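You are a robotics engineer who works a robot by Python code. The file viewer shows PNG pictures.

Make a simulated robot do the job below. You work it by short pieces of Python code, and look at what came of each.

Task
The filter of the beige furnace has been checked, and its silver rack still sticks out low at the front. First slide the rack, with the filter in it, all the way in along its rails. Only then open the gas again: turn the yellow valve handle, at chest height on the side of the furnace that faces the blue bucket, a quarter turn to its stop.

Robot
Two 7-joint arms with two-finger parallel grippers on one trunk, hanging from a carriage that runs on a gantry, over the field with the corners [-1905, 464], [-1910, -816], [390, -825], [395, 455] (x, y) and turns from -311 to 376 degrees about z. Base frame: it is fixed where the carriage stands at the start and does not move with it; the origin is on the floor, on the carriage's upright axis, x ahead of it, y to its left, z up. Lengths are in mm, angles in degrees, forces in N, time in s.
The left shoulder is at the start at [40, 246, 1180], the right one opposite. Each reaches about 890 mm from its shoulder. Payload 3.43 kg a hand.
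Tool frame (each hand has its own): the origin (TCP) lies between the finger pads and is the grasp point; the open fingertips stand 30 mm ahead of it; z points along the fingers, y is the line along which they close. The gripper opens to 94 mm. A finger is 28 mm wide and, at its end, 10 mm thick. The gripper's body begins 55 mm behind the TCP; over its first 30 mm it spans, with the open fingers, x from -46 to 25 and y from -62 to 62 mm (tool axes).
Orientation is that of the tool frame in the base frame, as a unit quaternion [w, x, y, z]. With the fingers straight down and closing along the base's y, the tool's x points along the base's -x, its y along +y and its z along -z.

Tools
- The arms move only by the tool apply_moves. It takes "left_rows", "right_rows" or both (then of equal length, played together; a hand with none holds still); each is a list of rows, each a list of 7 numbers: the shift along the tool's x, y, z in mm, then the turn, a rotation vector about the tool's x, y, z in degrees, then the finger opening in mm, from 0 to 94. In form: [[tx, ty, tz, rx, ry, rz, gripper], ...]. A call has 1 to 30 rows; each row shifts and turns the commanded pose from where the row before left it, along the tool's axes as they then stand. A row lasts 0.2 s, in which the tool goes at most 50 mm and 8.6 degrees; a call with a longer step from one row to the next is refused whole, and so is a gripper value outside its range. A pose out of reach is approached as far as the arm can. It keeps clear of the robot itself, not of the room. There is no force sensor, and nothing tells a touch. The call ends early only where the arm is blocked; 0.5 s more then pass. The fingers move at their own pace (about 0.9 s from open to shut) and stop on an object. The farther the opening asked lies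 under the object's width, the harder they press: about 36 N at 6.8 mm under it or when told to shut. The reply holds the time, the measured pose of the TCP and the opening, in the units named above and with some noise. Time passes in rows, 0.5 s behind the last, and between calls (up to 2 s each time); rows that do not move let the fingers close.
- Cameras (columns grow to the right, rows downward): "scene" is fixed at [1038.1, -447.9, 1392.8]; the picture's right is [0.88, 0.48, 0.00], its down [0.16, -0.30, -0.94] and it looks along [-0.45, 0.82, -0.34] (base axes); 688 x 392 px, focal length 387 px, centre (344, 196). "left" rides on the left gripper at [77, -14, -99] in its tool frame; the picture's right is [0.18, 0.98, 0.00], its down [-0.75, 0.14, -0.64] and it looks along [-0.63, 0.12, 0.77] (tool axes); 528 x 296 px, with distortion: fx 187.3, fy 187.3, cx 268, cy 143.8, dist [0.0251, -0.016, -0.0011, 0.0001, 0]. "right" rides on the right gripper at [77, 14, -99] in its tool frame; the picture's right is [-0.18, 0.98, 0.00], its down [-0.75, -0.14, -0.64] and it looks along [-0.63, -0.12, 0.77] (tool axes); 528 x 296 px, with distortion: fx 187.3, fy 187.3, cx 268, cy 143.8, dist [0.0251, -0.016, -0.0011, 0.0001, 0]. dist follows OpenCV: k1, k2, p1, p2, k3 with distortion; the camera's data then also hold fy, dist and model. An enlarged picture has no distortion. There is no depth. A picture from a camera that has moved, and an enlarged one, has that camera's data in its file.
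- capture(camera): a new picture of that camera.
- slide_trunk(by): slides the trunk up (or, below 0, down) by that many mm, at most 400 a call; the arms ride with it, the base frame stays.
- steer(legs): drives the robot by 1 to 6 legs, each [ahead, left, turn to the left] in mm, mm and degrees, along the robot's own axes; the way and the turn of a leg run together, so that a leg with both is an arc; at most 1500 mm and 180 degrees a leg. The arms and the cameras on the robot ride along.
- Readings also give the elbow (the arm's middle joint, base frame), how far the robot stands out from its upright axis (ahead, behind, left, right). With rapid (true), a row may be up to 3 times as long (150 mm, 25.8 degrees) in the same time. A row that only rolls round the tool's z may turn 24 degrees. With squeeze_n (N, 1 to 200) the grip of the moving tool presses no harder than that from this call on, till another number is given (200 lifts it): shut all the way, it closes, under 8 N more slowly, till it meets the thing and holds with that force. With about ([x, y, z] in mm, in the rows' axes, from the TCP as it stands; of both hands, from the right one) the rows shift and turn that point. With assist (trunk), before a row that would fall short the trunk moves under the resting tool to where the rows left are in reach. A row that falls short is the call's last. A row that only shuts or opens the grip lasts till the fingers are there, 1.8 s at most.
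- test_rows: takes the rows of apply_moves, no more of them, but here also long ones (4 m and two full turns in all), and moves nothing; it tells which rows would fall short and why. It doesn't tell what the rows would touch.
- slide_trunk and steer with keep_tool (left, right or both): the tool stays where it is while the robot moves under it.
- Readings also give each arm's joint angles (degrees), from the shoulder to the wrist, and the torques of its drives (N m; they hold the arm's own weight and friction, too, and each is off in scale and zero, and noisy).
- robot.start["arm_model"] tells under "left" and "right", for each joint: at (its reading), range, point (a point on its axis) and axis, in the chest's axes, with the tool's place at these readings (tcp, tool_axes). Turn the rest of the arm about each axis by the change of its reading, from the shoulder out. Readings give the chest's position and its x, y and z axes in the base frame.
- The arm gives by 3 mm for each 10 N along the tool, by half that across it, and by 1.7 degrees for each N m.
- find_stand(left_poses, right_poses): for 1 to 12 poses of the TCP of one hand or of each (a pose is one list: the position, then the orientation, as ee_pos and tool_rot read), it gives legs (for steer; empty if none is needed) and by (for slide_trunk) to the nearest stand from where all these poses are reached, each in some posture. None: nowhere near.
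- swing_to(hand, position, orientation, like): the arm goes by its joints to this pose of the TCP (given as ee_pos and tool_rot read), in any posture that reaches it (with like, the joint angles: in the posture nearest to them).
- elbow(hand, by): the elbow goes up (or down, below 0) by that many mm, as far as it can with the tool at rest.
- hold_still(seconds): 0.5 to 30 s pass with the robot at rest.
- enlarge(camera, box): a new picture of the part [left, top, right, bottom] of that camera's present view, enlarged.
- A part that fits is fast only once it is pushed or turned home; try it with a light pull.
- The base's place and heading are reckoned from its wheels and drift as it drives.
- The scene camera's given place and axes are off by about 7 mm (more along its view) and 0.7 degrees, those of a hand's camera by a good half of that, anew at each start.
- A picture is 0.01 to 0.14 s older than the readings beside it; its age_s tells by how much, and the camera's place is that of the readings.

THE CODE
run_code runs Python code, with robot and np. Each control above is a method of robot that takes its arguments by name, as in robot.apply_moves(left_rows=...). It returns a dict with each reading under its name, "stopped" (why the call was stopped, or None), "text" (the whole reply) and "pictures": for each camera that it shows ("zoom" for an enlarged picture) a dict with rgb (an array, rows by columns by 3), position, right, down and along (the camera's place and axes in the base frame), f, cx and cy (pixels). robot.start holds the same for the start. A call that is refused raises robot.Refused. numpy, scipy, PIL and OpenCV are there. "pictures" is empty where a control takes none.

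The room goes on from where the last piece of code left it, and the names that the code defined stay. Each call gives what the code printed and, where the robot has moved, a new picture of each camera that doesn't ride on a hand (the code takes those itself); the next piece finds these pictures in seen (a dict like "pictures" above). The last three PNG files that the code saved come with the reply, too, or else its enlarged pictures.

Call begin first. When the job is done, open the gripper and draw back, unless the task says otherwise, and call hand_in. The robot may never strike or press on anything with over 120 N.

Request:
begin()

```text
The code runs in /workdir/runs/start0.
time: 0.0
left_ee_pos: [166.5, 625.4, 691.5]
left_tool_rot: [0.001, 0.0, 1.0, 0.0]
left_width: 94.1
left_joint angles: [0.7, 1.4, 72.1, 99.8, -1.3, -101.4, -70.8]
left_joint torques: [3.24, 8.43, 0.61, 7.53, -0.05, 0.03, -0.02]
left_elbow: [54.7, 284.0, 840.9]
right_ee_pos: [314.7, 59.6, 676.0]
right_tool_rot: [0.0, 0.0, 1.0, 0.0]
right_width: 94.0
right_joint angles: [1.1, -3.7, -44.2, 95.1, -12.7, -98.6, 56.8]
right_joint torques: [8.04, -8.39, -0.44, 8.63, -0.01, -0.08, 0.1]
right_elbow: [69.8, -201.8, 844.0]
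trunk travel left (down, up): [-333.0, 448.0]
robot x, y, heading: [2.5, -4.0, -0.3]
stands out: [368.0, 94.0, 689.0, 312.0]
chest position: [0.6, 0.2, 1179.3]
chest axes: [[1.0, 0.0, 0.0], [0.0, 1.0, 0.0], [0.0, 0.0, 1.0]]
at 0 s; pictures: scene
```

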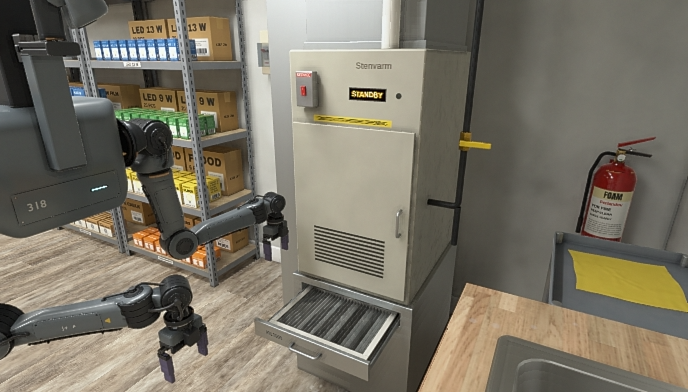

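```python
from PIL import Image
import json
print(robot.start.keys())
print(robot.start['arm_model'])
print({k:(v if k!='rgb' else v.shape) for k,v in robot.start['pictures']['scene'].items()})
def save(p,name,scale=1):
    im=Image.fromarray(p['rgb'])
    if scale!=1: im=im.resize((int(im.width*scale),int(im.height*scale)),Image.LANCZOS)
    im.save(name)
def info(p): return {k:(v if k!='rgb' else v.shape) for k,v in p.items()}
r=robot.enlarge(camera='scene',box=[240,260,440,392]); z1=r['pictures']['zoom']; print(info(z1)); save(z1,'z1.png')
r=robot.enlarge(camera='scene',box=[420,100,530,230]); z2=r['pictures']['zoom']; print(info(z2)); save(z2,'z2.png')
save(robot.start['pictures']['scene'],'s.png',2)
```

```text
dict_keys(['stopped', 'text', 'time', 'left_ee_pos', 'left_tool_rot', 'left_width', 'left_joint angles', 'left_joint torques', 'left_elbow', 'right_ee_pos', 'right_tool_rot', 'right_width', 'right_joint angles', 'right_joint torques', 'right_elbow', 'trunk travel left (down, up)', 'robot x, y, heading', 'stands out', 'chest position', 'chest axes', 'pictures', 'arm_model'])
{'left': {'at': [0.74, 1.44, 72.07, 99.79, -1.33, -101.39, -70.77], 'range': [[-66.0, 170.0], [-23.0, 147.0], [-147.0, 147.0], [2.0, 144.0], [-84.0, 84.0], [-115.0, 115.0], [-172.0, 172.0]], 'point': [[40.0, 173.2, 0.0], [40.0, 246.2, 0.0], [41.3, 248.7, -101.6], [54.0, 284.4, -337.8], [141.2, 554.3, -312.6], [166.4, 626.7, -297.1], [166.4, 626.7, -352.1]], 'axis': [[0.0, -1.0, 0.0], [0.9999, 0.0, 0.0129], [-0.0129, -0.0251, 0.9996], [0.9514, -0.3078, 0.0046], [-0.065, -0.1864, 0.9803], [0.9442, -0.3294, 0.0], [0.0, 0.0, 1.0]], 'slides': [False, False, False, False, False, False, False], 'tcp': [166.4, 626.7, -487.1], 'tool_axes': [[-1.0, 0.0, 0.0], [0.0, 1.0, 0.0], [0.0, 0.0, -1.0]]}, 'right':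 {'at': [1.06, -3.65, -44.16, 95.13, -12.71, -98.64, 56.83], 'range': [[-66.0, 170.0], [-23.0, 147.0], [-147.0, 147.0], [2.0, 144.0], [-84.0, 84.0], [-115.0, 115.0], [-172.0, 172.0]], 'point': [[40.0, -173.2, 0.0], [40.0, -246.2, 0.0], [41.9, -239.7, -101.4], [68.6, -202.9, -336.2], [272.7, -4.5, -325.7], [315.0, 60.1, -314.0], [315.0, 60.1, -369.0]], 'axis': [[0.0, -1.0, 0.0], [-0.9998, 0.0, -0.0184], [0.0184, 0.0637, -0.9978], [0.6974, -0.7159, -0.0328], [0.0823, 0.1255, -0.9887], [0.837, -0.5473, 0.0002], [0.0001, -0.0002, -1.0]], 'slides': [False, False, False, False, False, False, False], 'tcp': [315.0, 60.1, -504.0], 'tool_axes': [[-1.0, 0.0001, -0.0001], [0.0001, 1.0, -0.0002], [0.0001, -0.0002, -1.0]]}}
{'position': array([1038.1, -447.9, 1392.8]), 'right': array([0.8774, 0.4798, 0.    ]), 'down': array([ 0.1633, -0.2986, -0.9403]), 'along': array([-0.4511,  0.825 , -0.3404]), 'f': 386.7, 'cx': 344.0, 'cy': 196.0, 'age_s': 0.135, 'rgb': (392, 688, 3)}
{'position': array([1038.1, -447.9, 1392.8]), 'right': array([0.8774, 0.4798, 0.    ]), 'down': array([ 0.1633, -0.2986, -0.9403]), 'along': array([-0.4511,  0.825 , -0.3404]), 'f': 1148.3, 'cx': 355.9, 'cy': -190.1, 'age_s': 0.135, 'rgb': (392, 688, 3)}
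{'position': array([1038.1, -447.9, 1392.8]), 'right': array([0.8774, 0.4798, 0.    ]), 'down': array([ 0.1633, -0.2986, -0.9403]), 'along': array([-0.4511,  0.825 , -0.3404]), 'f': 1166.0, 'cx': -51.0, 'cy': 289.5, 'age_s': 0.135, 'rgb': (392, 688, 3)}
at 0 s; pictures: z1.png, z2.png, s.png
```

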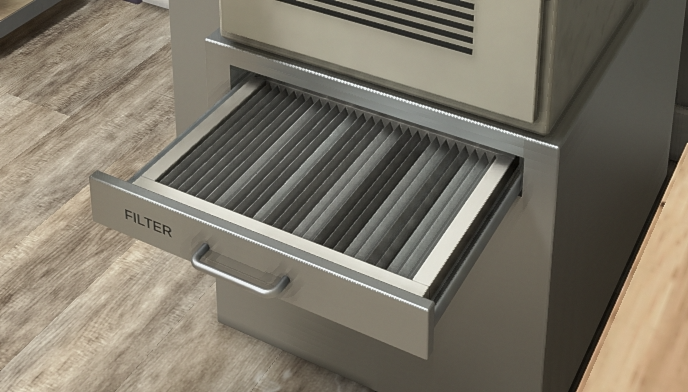

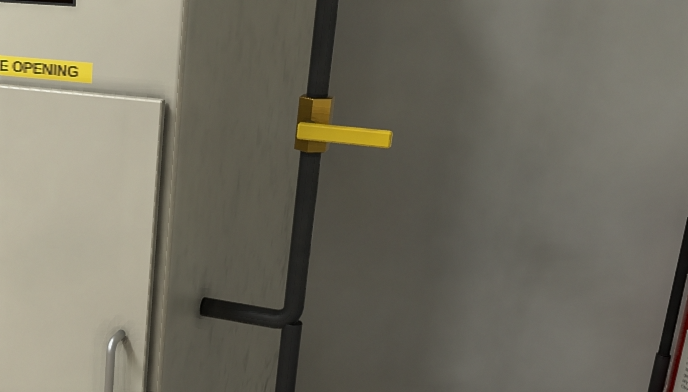

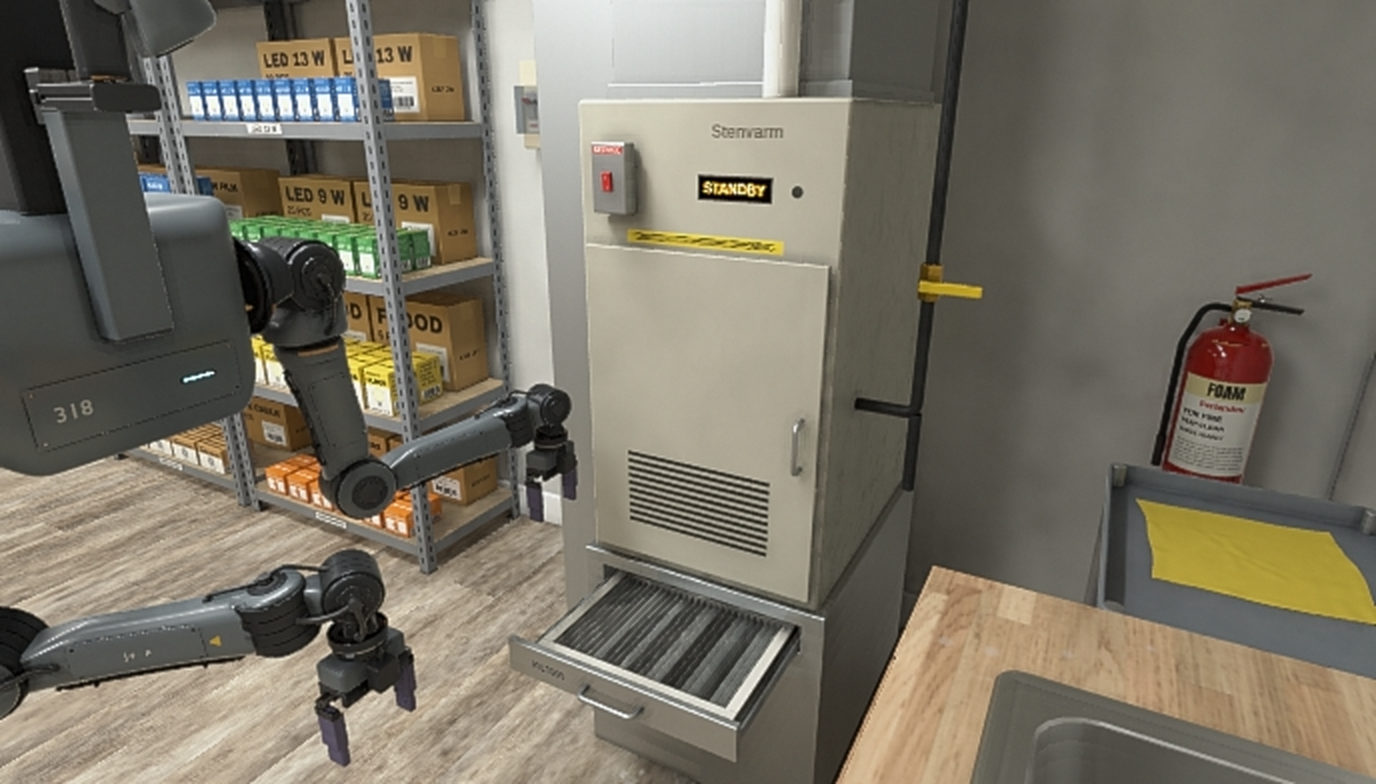

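```python
r=robot.capture(camera='left'); L0=r['pictures']['left']; print(info(L0)); save(L0,'l.png',2)
r=robot.capture(camera='right'); R0=r['pictures']['right']; print(info(R0)); save(R0,'r.png',2)
print(r['text'])
r=robot.enlarge(camera='scene',box=[440,120,510,170]); z3=r['pictures']['zoom']; print(info(z3)); save(z3,'z3.png')
```

```text
{'position': array([ 88.8, 611.9, 792.9]), 'right': array([-0.1837,  0.983 , -0.0024]), 'down': array([0.7522, 0.1421, 0.6435]), 'along': array([ 0.6328,  0.1164, -0.7655]), 'f': 187.3, 'cx': 268.0, 'cy': 143.8, 'fy': 187.3, 'dist': array([ 0.0251, -0.016 , -0.0011,  0.0001,  0.    ]), 'model': 'radial', 'age_s': 0.13, 'rgb': (296, 528, 3)}
{'position': array([236.7,  75.1, 773.3]), 'right': array([1.863e-01, 9.825e-01, 7.000e-04]), 'down': array([ 0.7527, -0.1432,  0.6426]), 'along': array([ 0.6315, -0.1193, -0.7662]), 'f': 187.3, 'cx': 268.0, 'cy': 143.8, 'fy': 187.3, 'dist': array([ 0.0251, -0.016 , -0.0011,  0.0001,  0.    ]), 'model': 'radial', 'age_s': 0.115, 'rgb': (296, 528, 3)}
taken
{'position': array([1038.1, -447.9, 1392.8]), 'right': array([0.8774, 0.4798, 0.    ]), 'down': array([ 0.1633, -0.2986, -0.9403]), 'along': array([-0.4511,  0.825 , -0.3404]), 'f': 3031.5, 'cx': -683.0, 'cy': 595.8, 'age_s': 0.135, 'rgb': (392, 688, 3)}
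at 0 s; pictures: l.png, r.png, z3.png
```

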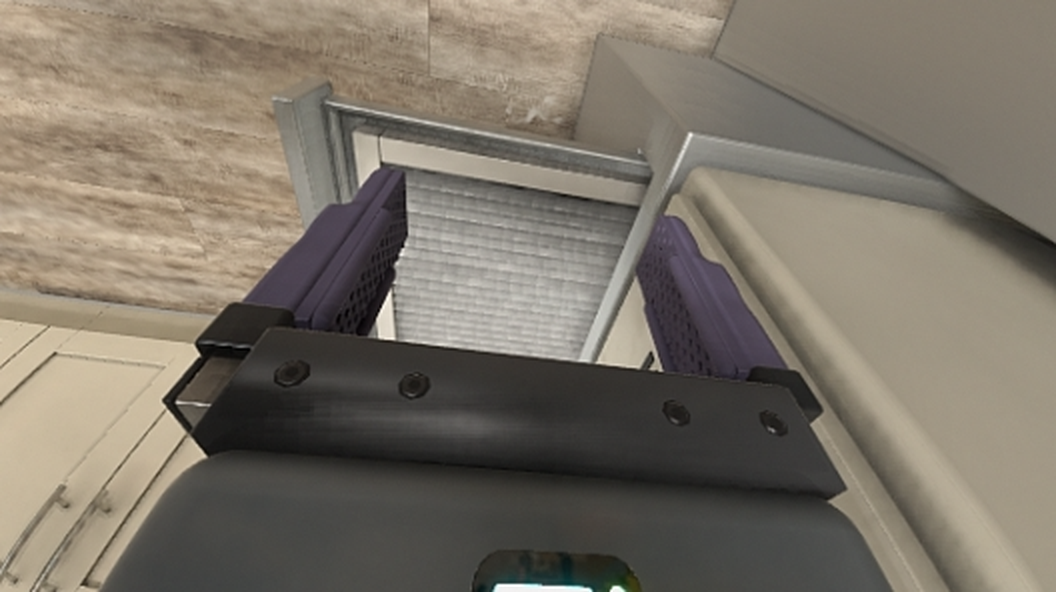

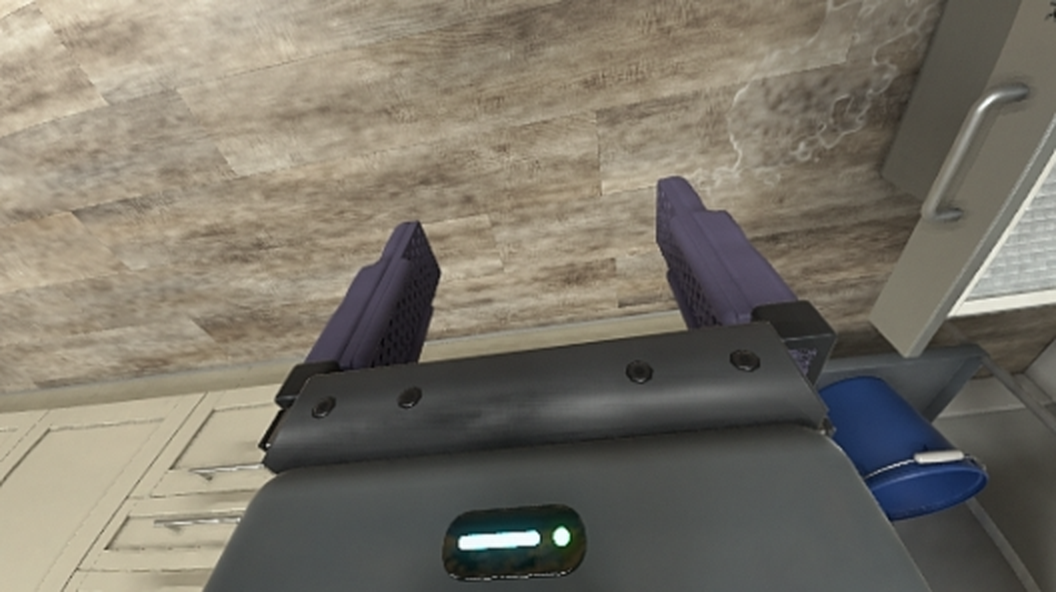

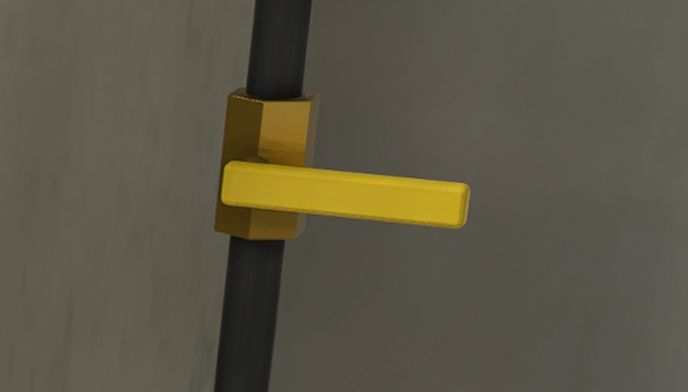

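```python
import cv2
from scipy.spatial.transform import Rotation as Rot
np.set_printoptions(precision=1,suppress=True)
def ray(p,u,v,s=1):
    u=u/s; v=v/s
    if 'dist' in p:
        K=np.array([[p['f'],0,p['cx']],[0,p.get('fy',p['f']),p['cy']],[0,0,1]])
        x,y=cv2.undistortPoints(np.array([[[u,v]]],float),K,np.array(p['dist']))[0,0]
    else:
        x=(u-p['cx'])/p['f']; y=(v-p['cy'])/p['f']
    d=np.array(p['right'])*x+np.array(p['down'])*y+np.array(p['along'])
    return np.array(p['position'],float),d/np.linalg.norm(d)
def tri(*rays):
    A=np.zeros((3,3));b=np.zeros(3)
    for o,d in rays:
        M=np.eye(3)-np.outer(d,d);A+=M;b+=M@o
    X=np.linalg.solve(A,b)
    return X,np.array([np.linalg.norm(np.cross(X-o,d)) for o,d in rays])
def hit(r,ax,val):
    o,d=r; return o+d*(val-o[ax])/d[ax]
def proj(p,X):
    X=np.array(X,float)-p['position']
    c=np.array([X@p['right'],X@p['down'],X@p['along']])
    x,y=c[:2]/c[2]
    if 'dist' in p:
        k1,k2,p1,p2,k3=p['dist'];r2=x*x+y*y
        f=1+k1*r2+k2*r2*r2
        x,y=x*f+2*p1*x*y+p2*(r2+2*x*x),y*f+p1*(r2+2*y*y)+2*p2*x*y
    return np.array([x*p['f']+p['cx'],y*p['f']+p['cy']])
print('handle -x root',tri(ray(z1,203,249),ray(R0,1020,93,2)))
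print('handle +x root',tri(ray(z1,284,281),ray(R0,955,214,2)))
print('plate +x bottom',tri(ray(z1,428,359),ray(R0,870,316,2)))
print('plate +x top',tri(ray(z1,428,308),ray(R0,905,357,2)))
print('plate -x top',tri(ray(z1,90,176),ray(L0,273,97,2)))
print('base -x top',tri(ray(z1,206,39),ray(L0,690,133,2)))
S0=robot.start['pictures']['scene']
for n,uv in dict(a=(595,735),b=(428,572),c=(520,515)).items(): print(n,hit(ray(S0,*uv,2),2,0))
```

```text
handle -x root (array([368.6, 411.1, 469.4]), array([4.1, 4.1]))
handle +x root (array([475.1, 416.3, 464.8]), array([3.6, 3.6]))
plate +x bottom (array([648. , 428.1, 425.8]), array([3.1, 3.1]))
plate +x top (array([647.1, 424.9, 494. ]), array([0.9, 0.9]))
plate -x top (array([191.9, 429.3, 488.2]), array([5.5, 5.5]))
base -x top (array([152.1, 729.7, 514.8]), array([6.7, 6.7]))
a [147.7 719.6   0. ]
b [-725.3 1032.     0. ]
c [-712.3 1466.1    0. ]
at 0 s; pictures: none, as the robot has not moved
```

```python
print('base +x top front',hit(ray(z1,558,146),2,515), hit(ray(z1,558,146),1,722))
print('furnace top right front',hit(ray(S0,849,99,2),1,735))
print('furnace top left front',hit(ray(S0,581,100,2),1,735))
print('furnace top right back',hit(ray(S0,940,103,2),0,675))
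print('base top right back',hit(ray(S0,911,487,2),2,515))
print('pipe in',hit(ray(z2,203,306),0,675))
for z in (850,900,920): print('counter',z,hit(ray(S0,932,567,2),2,z),hit(ray(S0,838,784,2),2,z),hit(ray(S0,1376,682,2),2,z))
for y in (950,1000,1050,1100,1150,1200): print('valve',y,hit(ray(z3,245,184),1,y),hit(ray(z3,468,206),1,y))
print('bucket', ray(R0,900,450,2))
```

```text
base +x top front [683.2 724.2 515. ] [683.9 722.  516.7]
furnace top right front [ 661.7  735.  1410.8]
furnace top left front [ 177.2  735.  1412.6]
furnace top right back [ 675.  1306.2 1410.4]
base top right back [ 695.3 1336.3  515. ]
pipe in [675.  856.1 894.3]
counter 850 [903.3 443.9 850. ] [906.4  61.5 850. ] [1344.1  444.9  850. ]
counter 900 [915.7 361.7 900. ] [918.6  14.6 900. ] [1315.9  362.7  900. ]
counter 920 [920.7 328.9 920. ] [923.4  -4.2 920. ] [1304.6  329.8  920. ]
valve 950 [ 755.5  950.  1099.2] [ 852.3  950.  1099.3]
valve 1000 [ 745.4 1000.  1088.7] [ 845.7 1000.  1088.8]
valve 1050 [ 735.3 1050.  1078.2] [ 839.  1050.  1078.3]
valve 1100 [ 725.1 1100.  1067.7] [ 832.4 1100.  1067.9]
valve 1150 [ 715.  1150.  1057.2] [ 825.7 1150.  1057.4]
valve 1200 [ 704.9 1200.  1046.6] [ 819.1 1200.  1046.9]
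bucket (array([236.7,  75.1, 773.3]), array([ 0.8,  0.5, -0.3]))
at 0 s; pictures: none, as the robot has not moved
```

```python
r=robot.steer(legs=[[0,-200,0],[0,0,90],[100,-175,0]])
print(r['text'])
```

```text
time: 7.0
left_ee_pos: [-451.6, 68.8, 692.6]
left_tool_rot: [0.0, -0.707, 0.708, 0.0]
left_width: 94.1
left_joint angles: [0.8, 1.4, 72.1, 99.8, -1.3, -101.4, -70.8]
left_joint torques: [2.87, 8.48, 0.51, 7.8, -0.02, 0.09, 0.04]
left_elbow: [-112.1, -46.4, 840.5]
right_ee_pos: [115.1, 217.4, 675.9]
right_tool_rot: [0.001, -0.706, 0.708, -0.001]
right_width: 94.0
right_joint angles: [1.1, -3.6, -44.2, 95.1, -12.7, -98.6, 56.8]
right_joint torques: [7.39, -8.59, -0.27, 8.78, -0.06, -0.06, 0.08]
right_elbow: [377.1, -30.6, 841.0]
trunk travel left (down, up): [-333.0, 448.0]
robot x, y, heading: [175.8, -99.2, 90.2]
stands out: [369.0, 94.0, 688.0, 313.0]
chest position: [174.0, -100.0, 1178.5]
chest axes: [[0.002, 1.0, 0.0002], [-1.0, 0.002, -0.0005], [-0.0005, -0.0002, 1.0]]
at 7 s; pictures: scene
```

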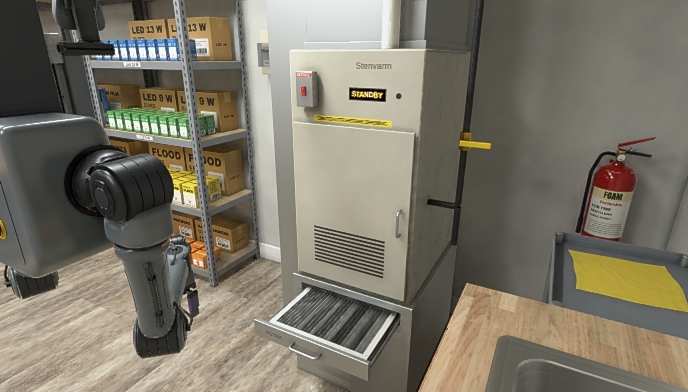

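```python
last=r
def Rq(q): return Rot.from_quat([q[1],q[2],q[3],q[0]])
def qR(R):
    q=R.as_quat(); return [float(q[3]),float(q[0]),float(q[1]),float(q[2])]
def frame(z,x):
    z=np.array(z,float);z/=np.linalg.norm(z);x=np.array(x,float);x-=z*(x@z);x/=np.linalg.norm(x)
    return Rot.from_matrix(np.c_[x,np.cross(z,x),z])
def pose(h,r=None):
    r=r or last
    return np.array(r[h+'_ee_pos'],float),Rq(r[h+'_tool_rot'])
def mkrows(p0,R0,p1,R1,g,step=40,ang=7.5):
    p1=np.array(p1,float)
    rv=(R0.inv()*R1).as_rotvec()
    n=int(max(1,np.ceil(np.linalg.norm(p1-p0)/step),np.ceil(np.degrees(np.linalg.norm(rv))/ang)))
    rows=[];R=R0
    for i in range(n):
        t=R.inv().apply((p1-p0)/n)
        rows.append([*map(float,t),*map(float,np.degrees(rv/n)),float(g)])
        R=R*Rot.from_rotvec(rv/n)
    return rows
def show(r,h='right'):
    print('stopped:',r['stopped'],'| t',r.get('time'))
    p,R=pose(h,r); M=R.as_matrix()
    print(h,p,'z',np.round(M[:,2],3).tolist(),'x',np.round(M[:,0],3).tolist(),'w',r[h+'_width'])
    print(' q',r[h+'_joint angles'],'tau',r[h+'_joint torques'],'elbow',r[h+'_elbow'],'chest',r['chest position'])
def go(h,p1,R1=None,g=None,step=40,ang=7.5,test=False,**kw):
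    global last
    p0,R0=pose(h)
    if R1 is None: R1=R0
    if g is None: g=min(94,last[h+'_width'])
    rows=mkrows(p0,R0,p1,R1,g,step,ang)
    if test:
        t=robot.test_rows(**{h+'_rows':rows[:30]}); print(len(rows),t['text']); return t
    for i in range(0,len(rows),30):
        last=robot.apply_moves(**{h+'_rows':rows[i:i+30]},**kw)
        if last['stopped']: print(last['text']); break
    show(last,h); return last
Robs=frame([0,1,0],[0,0,1])
RgA=frame([0,1,0],[1,0,0]); RgB=frame([0,1,0],[-1,0,0])
for R in (Robs,RgA,RgB):
    t=robot.find_stand(right_poses=[[421,y,467,*qR(R)] for y in (280,400,550,700)])
    print(t['text'])
go('right',[421,220,640],Robs,test=True)
```

```text
legs: [[225.0, 0.0, 0.0]]
by: -300.0
legs: [[225.0, 0.0, 0.0]]
by: -300.0
legs: [[225.0, 0.0, 0.0]]
by: -300.0
25 right hand would fall short: row 8, 9, 10, 11, 12, 13, 14, 15, 16, 17, 18, 19, 20, 21, 22, 23, 24, 25 (row 8: joint 6 at its end (1 is at the shoulder); short by 10.0 mm and 6.0 degrees; another posture of the arm reaches the last pose; with assist the robot looks for a place from which the rows are in reach)
at 7 s; pictures: scene
```

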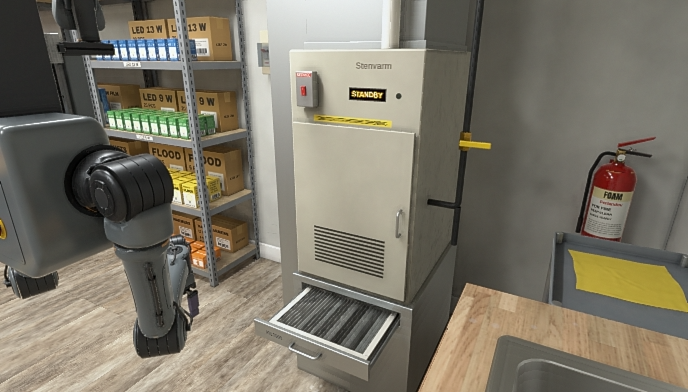

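```python
from scipy.optimize import least_squares
AM=robot.start['arm_model']
def fk(h,q,chest=None,C=None,pts=False):
    m=AM[h]
    R=np.eye(3);t=np.zeros(3);P=[]
    for i in range(7):
        a=np.array(m['axis'][i]);a=a/np.linalg.norm(a);p=np.array(m['point'][i])
        P.append(R@p+t)
        Ri=Rot.from_rotvec(a*np.radians(q[i]-m['at'][i])).as_matrix()
        t=R@(p-Ri@p)+t;R=R@Ri
    p=R@np.array(m['tcp'])+t;T=R@np.array(m['tool_axes']).T
    if chest is None: chest=np.array(last['chest position'])
    if C is None: C=np.array(last['chest axes']).T
    if pts: return np.array([C@x+chest for x in P+[p]])
    return C@p+chest,Rot.from_matrix(C@T)
print(fk('right',last['right_joint angles'])[0],last['right_ee_pos'])
def Cz(d): return Rot.from_euler('z',d,degrees=True).as_matrix()
def ik(h,p,R,q0,chest=None,C=None,w=0.02):
    rg=np.array(AM[h]['range']);q0=np.array(q0,float)
    def f(q):
        pp,RR=fk(h,q,chest,C)
        return np.r_[pp-p,np.degrees((RR*R.inv()).as_rotvec())*3,w*(q-q0)]
    s=least_squares(f,np.clip(q0,rg[:,0]+2,rg[:,1]-2),bounds=(rg[:,0]+1,rg[:,1]-1))
    return s.x,np.linalg.norm(s.fun[:6])
qn=[10,15,0,70,0,0,0]
for tilt in (0,20):
  zt=[0,np.cos(np.radians(tilt)),-np.sin(np.radians(tilt))]
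  for nm,xx in (('A',[1,0,0]),('B',[-1,0,0])):
    for cy in (0,100):
      print(tilt,nm,cy)
      for y in (260,400,550,700):
        q,e=ik('right',np.array([421,y,467]),frame(zt,xx),qn,np.array([174,cy,900]),Cz(90))
        print('   ',y,q,round(e,1),fk('right',q,np.array([174,cy,900]),Cz(90),True)[3])
```

```text
[115.  215.4 674.3] [115.1, 217.4, 675.9]
0 A 0
    260 [-50.6  22.2 -22.1 112.8  35.3  28.3 -75.9] 0.0 [ 537.5 -187.3  675.7]
    400 [-29.8  21.7 -22.5 106.3  31.1  13.8 -74.8] 0.0 [534.1 -93.7 608.7]
    550 [ -5.3  20.2 -26.6  88.8  28.5   6.  -69.1] 0.0 [524.   38.2 576.1]
    700 [ 21.3  14.  -32.2  57.1  25.4   9.1 -60.7] 0.0 [485.7 185.3 599.4]
0 A 100
    260 [-62.1  22.7 -24.3 111.3  41.8  41.  -72.9] 0.0 [ 538.8 -127.4  726.4]
    400 [-45.   22.  -21.7 111.9  33.7  23.6 -76.1] 0.0 [536.4 -64.8 654.5]
    550 [-21.8  21.4 -23.6 101.6  30.2  10.2 -73.3] 0.0 [532.3  48.  592.3]
    700 [  3.2  18.9 -28.4  80.4  27.5   5.5 -66.6] 0.0 [516.  185.4 576.8]
0 B 0
    260 [-53.6 -13.8  13.3 113.5 -22.   30.3  81.3] 0.0 [ 346.1 -208.3  679.6]
    400 [-32.5 -14.2  14.3 106.9 -20.4  15.7  80.2] 0.0 [ 344.7 -112.1  605.2]
    550 [ -7.5 -15.4  19.8  89.4 -21.8   7.7  74.3] 0.0 [340.6  26.4 569.5]
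    700 [ 20.2 -12.2  28.   57.6 -22.5  10.2  64.4] 0.0 [362.7 181.2 595.9]
0 B 100
    260 [-65.  -16.6  17.2 112.1 -30.6  43.   77.6] 0.0 [ 332.5 -144.1  734.7]
    400 [-48.  -13.6  13.  112.6 -20.9  25.6  81.5] 0.0 [347.2 -85.6 656. ]
    550 [-24.3 -14.7  15.7 102.3 -20.8  12.1  78.7] 0.0 [342.4  31.4 587.1]
    700 [  1.3 -15.1  22.3  81.  -22.1   7.2  71.5] 0.0 [343.3 176.2 570.6]
20 A 0
    260 [-56.5  22.7 -17.1 126.2  27.2   1.7 -81.3] 0.0 [ 542.6 -207.1  700.8]
    400 [-31.4  25.2 -20.4 118.3  25.9 -15.3 -76.5] 0.0 [554.5 -97.2 619.2]
    550 [ -3.8  27.  -27.9 100.   21.7 -23.7 -65.9] 0.0 [560.7  46.8 590.3]
    700 [ 22.3  21.4 -34.8  70.6  13.6 -20.1 -56.3] 0.0 [527.3 186.  612. ]
20 A 100
    260 [-65.   34.5 -30.7 124.8  46.8  14.4 -76.6] 0.0 [ 598.9 -109.9  753.9]
    400 [-49.7  23.1 -17.4 125.   26.5  -3.9 -80.6] 0.0 [544.4 -81.2 673.3]
    550 [-22.1  26.3 -22.7 113.2  25.1 -19.3 -73.3] 0.0 [559.6  50.5 602.9]
    700 [  4.9  26.1 -30.4  91.8  19.1 -23.9 -62.3] 0.0 [554.7 193.6 592.2]
20 B 0
    260 [-59.4  -9.2   6.8 126.6 -11.1   3.   86.6] 0.0 [ 369.5 -232.7  703.1]
    400 [-34.6 -13.9  10.8 118.7 -14.4 -13.7  82.7] 0.0 [ 344.6 -122.1  610.6]
    550 [ -7.  -19.7  19.6 100.3 -16.  -22.1  72.8] 0.0 [316.   29.7 576.3]
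    700 [ 20.4 -18.1  28.9  70.7 -11.7 -19.2  61.9] 0.0 [329.2 179.4 603.3]
20 B 100
    260 [-65.  -22.   25.4 121.4 -39.7  18.8  81.7] 22.4 [ 305.7 -137.3  739.6]
    400 [-52.6 -10.    7.4 125.4 -11.6  -2.5  86.1] 0.0 [ 365.2 -106.7  672.4]
    550 [-25.4 -16.2  13.4 113.6 -15.6 -17.6  79.9] 0.0 [332.6  27.2 591.2]
    700 [  2.  -20.2  22.7  92.  -15.  -22.5  68.9] 0.0 [314.7 180.2 579.1]
at 7 s; pictures: none, as the robot has not moved
```

```python
last=robot.swing_to(hand='right',position=[421,180,745],orientation=qR(RgA),like=[-48,22,-22,112,35,26,-76])
show(last)
r=robot.capture(camera='right'); R1=r['pictures']['right']; save(R1,'r.png',2)
r=robot.capture(camera='left'); L1=r['pictures']['left']; save(L1,'l.png',2)
```

```text
stopped: None | t 10.3
right [420.5 180.8 744.3] z [-0.004, 1.0, 0.0] x [1.0, 0.004, -0.001] w 94.0
 q [-47.7, 22.3, -21.9, 112.0, 34.3, 26.3, -75.7] tau [-4.12, 1.46, 0.28, 7.56, 0.6, 0.96, 0.12] elbow [534.6, -273.2, 943.6] chest [173.5, -100.3, 1178.1]
at 10 s; pictures: scene, r.png, l.png
```

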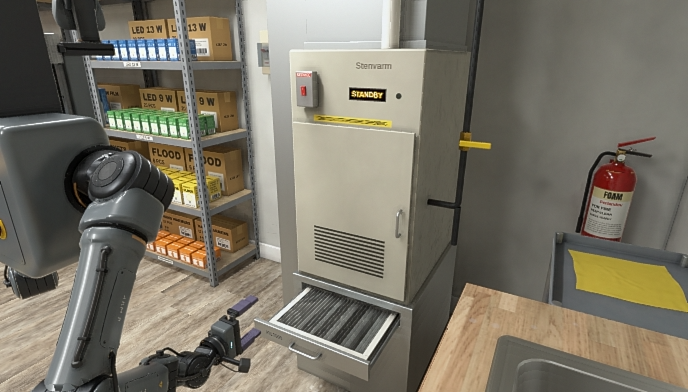

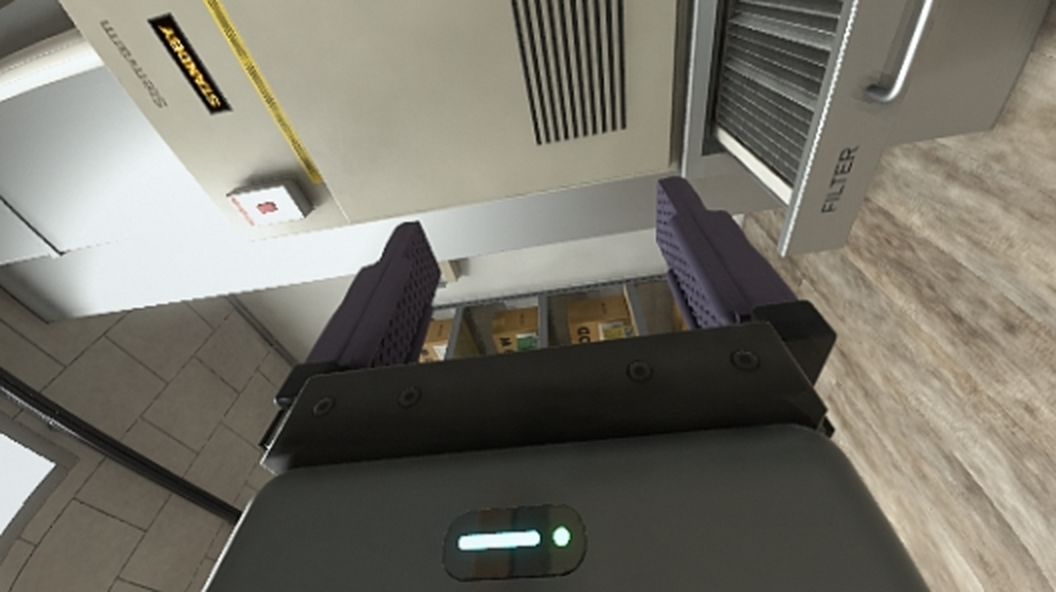

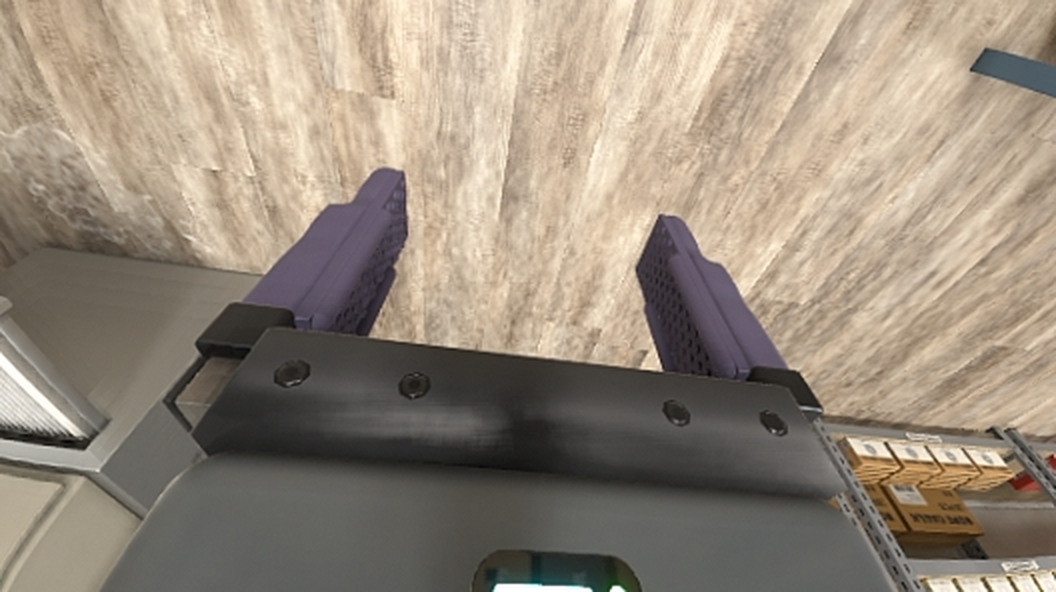

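```python
last=robot.steer(legs=[[90,0,0]]); show(last)
last=robot.slide_trunk(by=-150); show(last)
r=robot.capture(camera='right'); R2=r['pictures']['right']; save(R2,'r2.png',2)
last=robot.slide_trunk(by=-128); show(last)
r=robot.capture(camera='right'); R3=r['pictures']['right']; save(R3,'r3.png',2)
```

```text
stopped: None | t 11.8
right [422.  272.4 745.5] z [-0.001, 1.0, 0.003] x [1.0, 0.001, -0.004] w 94.0
 q [-47.7, 22.3, -22.0, 112.0, 34.4, 26.3, -75.7] tau [-4.68, 1.4, 0.32, 7.83, 0.46, 0.8, 0.1] elbow [536.8, -186.2, 941.7] chest [174.3, -6.6, 1179.8]
stopped: None | t 14.2
right [421.1 271.3 595.2] z [0.0, 1.0, 0.003] x [1.0, 0.0, -0.003] w 94.0
 q [-47.5, 22.1, -22.0, 111.6, 34.3, 26.5, -75.6] tau [-4.22, 1.39, 0.42, 7.49, 0.49, 0.94, 0.12] elbow [534.0, -185.8, 794.7] chest [175.2, -6.6, 1030.6]
stopped: None | t 16.3
right [422.9 272.  467.2] z [0.0, 1.0, 0.003] x [1.0, 0.0, -0.003] w 94.0
 q [-47.7, 22.2, -21.9, 112.0, 34.3, 26.3, -75.7] tau [-4.2, 1.42, 0.43, 7.58, 0.46, 0.98, 0.14] elbow [536.0, -186.4, 664.7] chest [173.5, -7.5, 902.3]
at 16 s; pictures: scene, r2.png, r3.png
```

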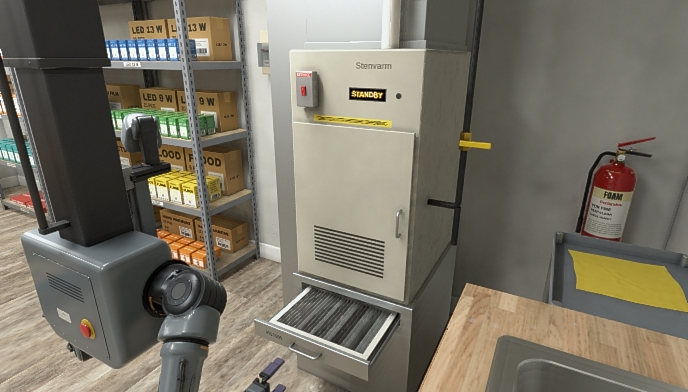

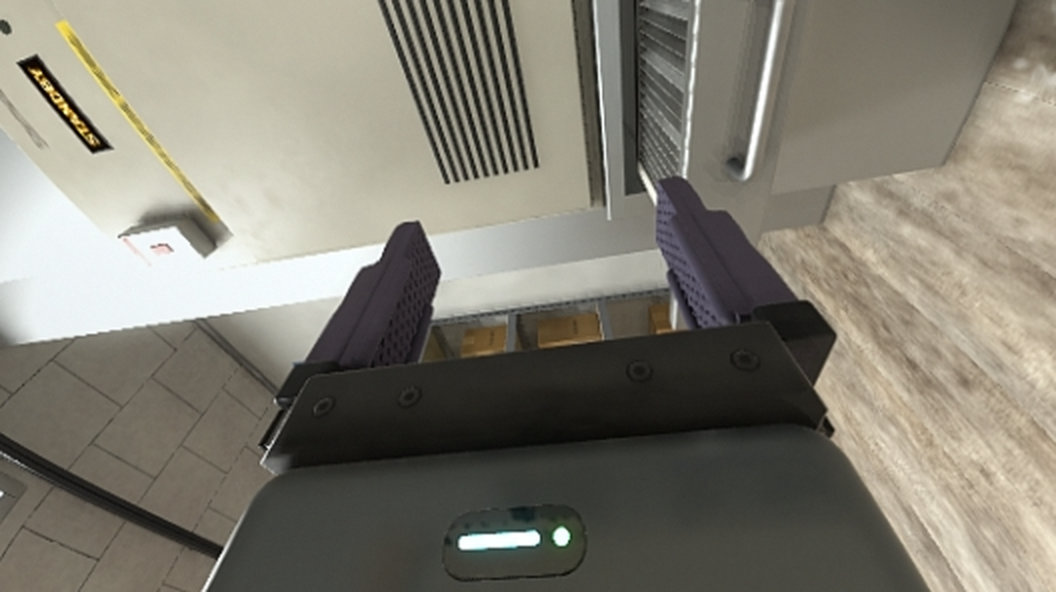

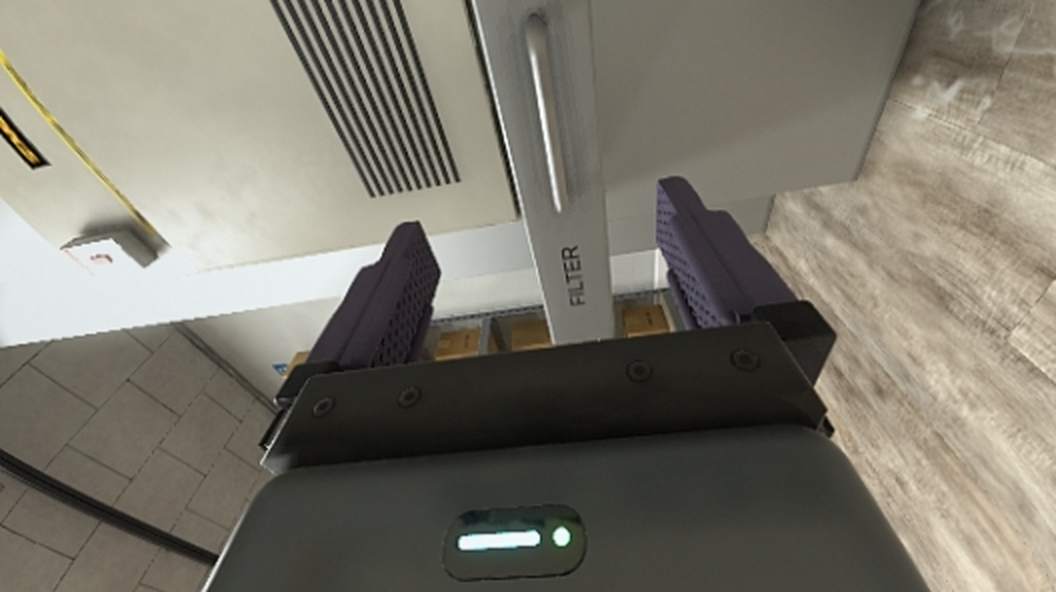

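```python
def plane(p,a,b,s=1):
    o,d1=ray(p,*a,s);_,d2=ray(p,*b,s);n=np.cross(d1,d2);return o,n/np.linalg.norm(n)
def hitp(r,pl):
    o,d=r;q,n=pl;return o+d*((q-o)@n)/(d@n)
pl=plane(R2,(778,10),(748,165),2)
for uv in ((535,30),(547,120),(559,205)): print(hitp(ray(R3,*uv,2),pl))
pl=plane(R1,(929,5),(896,85),2)
for uv in ((535,30),(547,120),(559,205)): print(hitp(ray(R3,*uv,2),pl))
print('F',tri(ray(R1,831,209,2),ray(R3,578,303,2)))
print('R',tri(ray(R1,848,149,2),ray(R3,571,248,2)))
print('root',tri(ray(R1,871,93,2),ray(R2,733,164,2)))
print('base top -x',tri(ray(R1,682,176,2),ray(R2,610,218,2)))
print('base floor -x',tri(ray(R1,992,129,2),ray(R2,943,166,2),ray(R3,856,180,2)))
print('grille',tri(ray(R1,626,128,2),ray(R2,538,166,2),ray(R3,459,181,2)))
```

```text
[474.7 422.  455.9]
[428.  420.8 457.2]
[369.  420.1 458.4]
[475.6 413.7 455.7]
[429.5 415.7 457.1]
[369.7 418.7 458.4]
F (array([248.8, 443.4, 456.6]), array([0.2, 0.2]))
R (array([310.4, 450.1, 455.3]), array([0.8, 0.8]))
root (array([364.1, 444.4, 457. ]), array([0.7, 0.7]))
base top -x (array([160. , 745.7, 516.8]), array([3.3, 3.3]))
base floor -x (array([146.8, 753.2,  -7.7]), array([1.5, 1.5, 1.1]))
grille (array([272.3, 737.8, 619. ]), array([0.8, 1. , 0.4]))
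at 16 s; pictures: none, as the robot has not moved
```

```python
go('right',[422,350,490],RgA,g=94,step=25)
r=robot.capture(camera='right'); R4=r['pictures']['right']; save(R4,'r4.png',2)
go('right',[422,360,457],RgA,g=60,step=15)
r=robot.capture(camera='right'); R5=r['pictures']['right']; save(R5,'r5.png',2)
```

```text
stopped: None | t 17.7
right [420.7 349.7 488.3] z [0.0, 1.0, 0.003] x [1.0, 0.0, -0.003] w 94.0
 q [-37.9, 22.1, -20.9, 113.2, 30.8, 15.6, -76.9] tau [-1.65, 2.42, 1.21, 8.81, 0.53, 0.96, 0.1] elbow [538.8, -140.8, 631.6] chest [173.5, -7.7, 902.2]
stopped: None | t 18.8
right [421.6 360.1 459.1] z [0.0, 1.0, -0.006] x [1.0, 0.0, 0.0] w 60.0
 q [-34.6, 20.6, -21.2, 106.7, 30.1, 17.8, -75.6] tau [-1.22, 2.28, 1.06, 8.48, 0.49, 0.8, 0.05] elbow [530.6, -126.9, 623.2] chest [173.5, -7.4, 902.3]
at 19 s; pictures: scene, r4.png, r5.png
```

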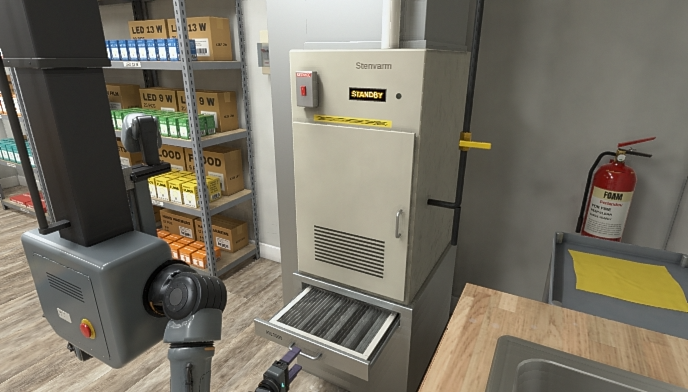

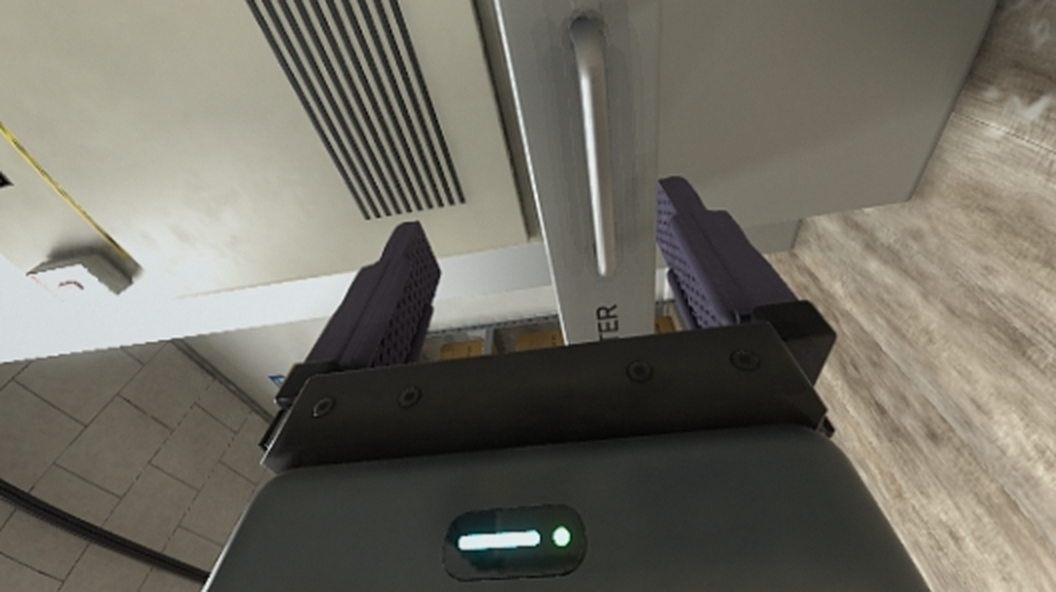

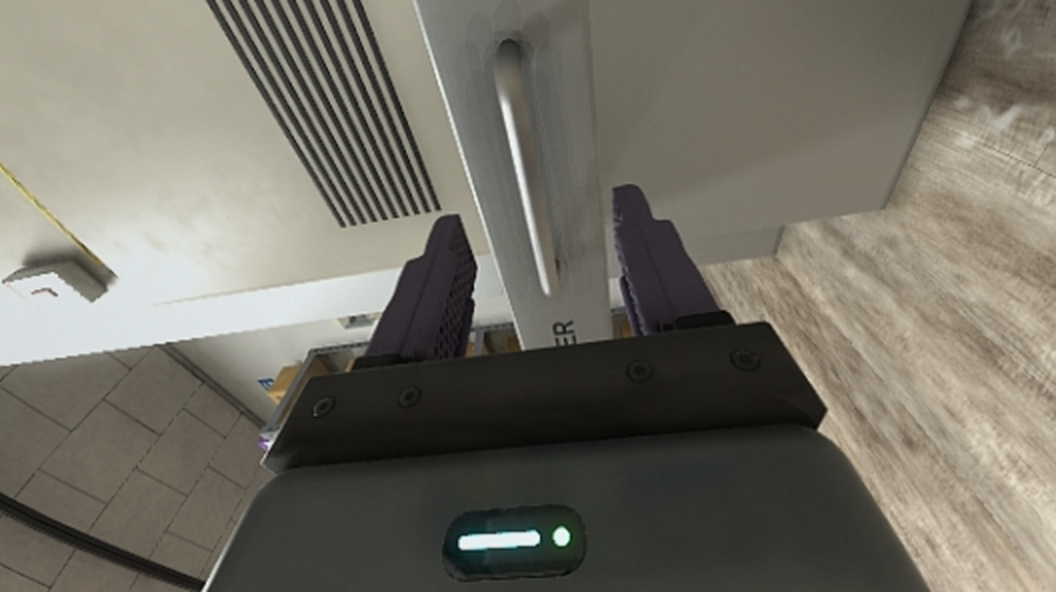

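```python
pl=plane(R2,(778,10),(748,165),2)
for uv in ((510,90),(529,190),(549,285)): print(hitp(ray(R5,*uv,2),pl))
print('R',tri(ray(R1,848,149,2),ray(R3,571,248,2),ray(R4,606,307,2),ray(R5,563,322,2)))
print('root+x',tri(ray(R3,536,19,2),ray(R4,586,27,2),ray(R5,509,50,2)))
go('right',[422,406,457.5],RgA,g=60,step=12)
r=robot.capture(camera='right'); R6=r['pictures']['right']; save(R6,'r6.png',2)
r=robot.enlarge(camera='scene',box=[240,300,380,392]); save(r['pictures']['zoom'],'z.png')
```

```text
[467.5 419.2 457.4]
[426.8 418.8 458.2]
[369.7 420.  458.5]
R (array([311.3, 447.4, 456.7]), array([1.2, 1.6, 1.7, 0.7]))
root+x (array([478.2, 432.3, 455.5]), array([0.9, 0.7, 0.5]))
stopped: None | t 20.1
right [424.  405.3 456.8] z [-0.003, 1.0, 0.003] x [1.0, 0.003, -0.003] w 60.0
 q [-27.7, 19.6, -20.7, 102.7, 28.0, 15.1, -74.7] tau [1.26, 2.72, 1.65, 8.86, 0.53, 0.82, 0.09] elbow [523.4, -93.0, 602.5] chest [173.6, -7.9, 902.2]
at 20 s; pictures: scene, r6.png, z.png
```

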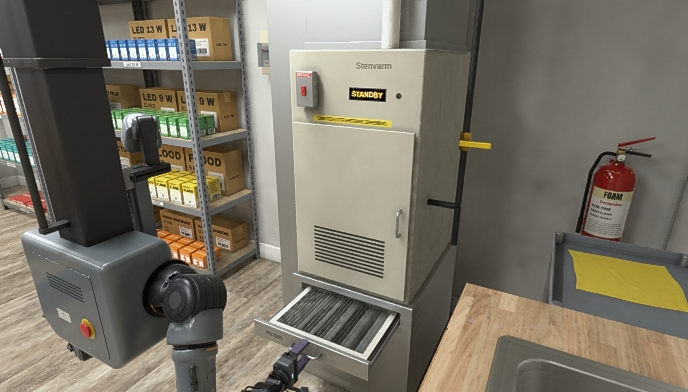

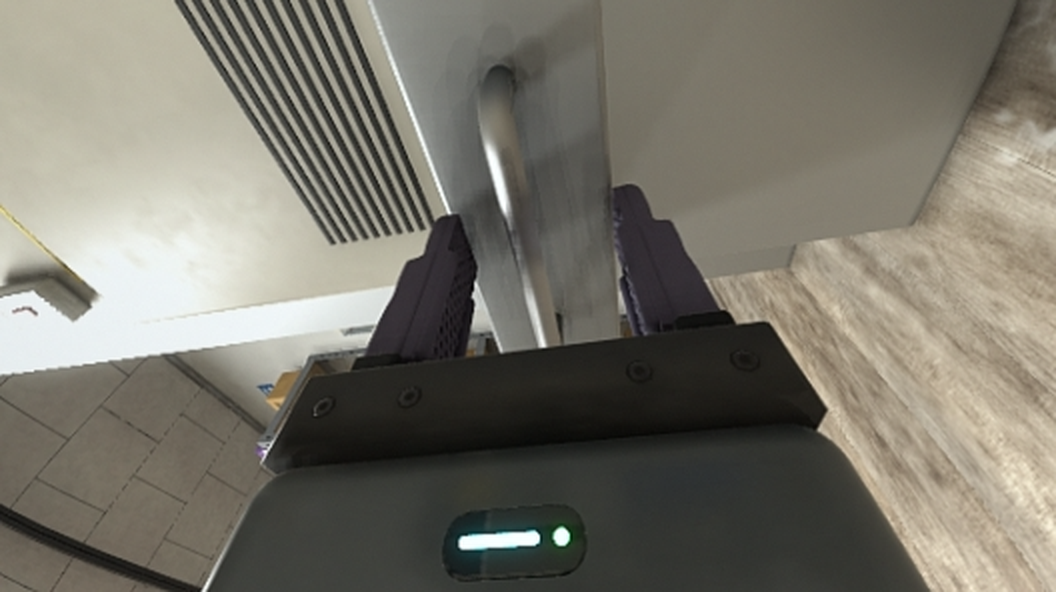

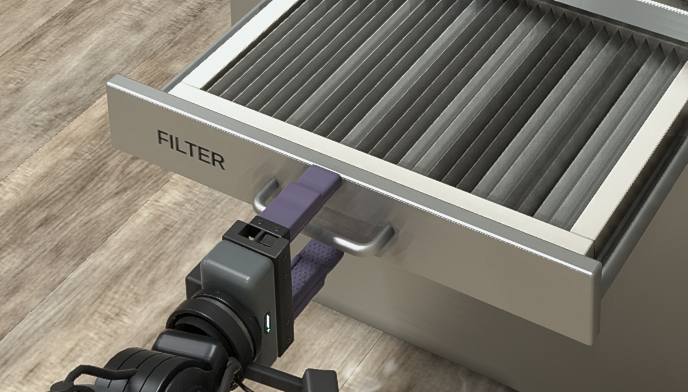

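```python
go('right',[422.5,410,457.5],RgA,g=40,step=12)
last=robot.apply_moves(right_rows=[[0,0,0,0,0,0,0]],squeeze_n=25); show(last)
p_grip,_=pose('right')
for k in range(2):
    last=robot.apply_moves(right_rows=[[0,0,10,0,0,0,0]]*5); show(last)
    print('moved',pose('right')[0]-p_grip)
r=robot.capture(camera='right'); save(r['pictures']['right'],'r6.png',2)
r=robot.enlarge(camera='scene',box=[240,260,440,392]); save(r['pictures']['zoom'],'z.png')
```

```text
stopped: None | t 20.9
right [421.6 409.5 458.9] z [-0.001, 1.0, -0.001] x [1.0, 0.001, 0.007] w 40.3
 q [-27.0, 19.4, -21.0, 102.7, 28.1, 14.3, -75.6] tau [2.46, 1.54, 1.39, 7.99, 0.31, 0.71, 0.09] elbow [523.9, -91.5, 596.9] chest [173.7, -7.8, 902.3]
stopped: None | t 23.3
right [422.3 409.9 460.1] z [-0.0, 1.0, 0.003] x [1.0, -0.0, 0.003] w 14.4
 q [-27.0, 19.4, -20.9, 102.8, 28.1, 14.4, -75.4] tau [0.36, 2.44, 1.5, 6.48, 0.35, 0.03, -0.05] elbow [523.9, -91.5, 596.9] chest [173.6, -7.6, 902.3]
stopped: None | t 24.7
right [422.3 460.5 459.6] z [-0.001, 1.0, 0.003] x [1.0, 0.001, 0.001] w 14.4
 q [-19.4, 18.0, -20.7, 97.9, 25.8, 11.7, -74.8] tau [2.97, 2.17, 1.38, 5.74, -0.01, -0.18, -0.07] elbow [515.5, -48.3, 585.5] chest [173.9, -7.2, 902.2]
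moved [ 0.  50.6 -0.5]
stopped: None | t 26.1
right [422.6 509.7 460.2] z [-0.0, 1.0, 0.003] x [1.0, -0.0, 0.003] w 14.4
 q [-11.8, 16.6, -20.6, 91.8, 23.6, 9.9, -74.0] tau [6.32, 1.14, 0.88, 6.9, -0.01, 0.17, -0.13] elbow [507.3, -7.0, 574.8] chest [174.0, -7.4, 902.2]
moved [ 0.3 99.8  0.1]
at 26 s; pictures: scene, r6.png, z.png
```

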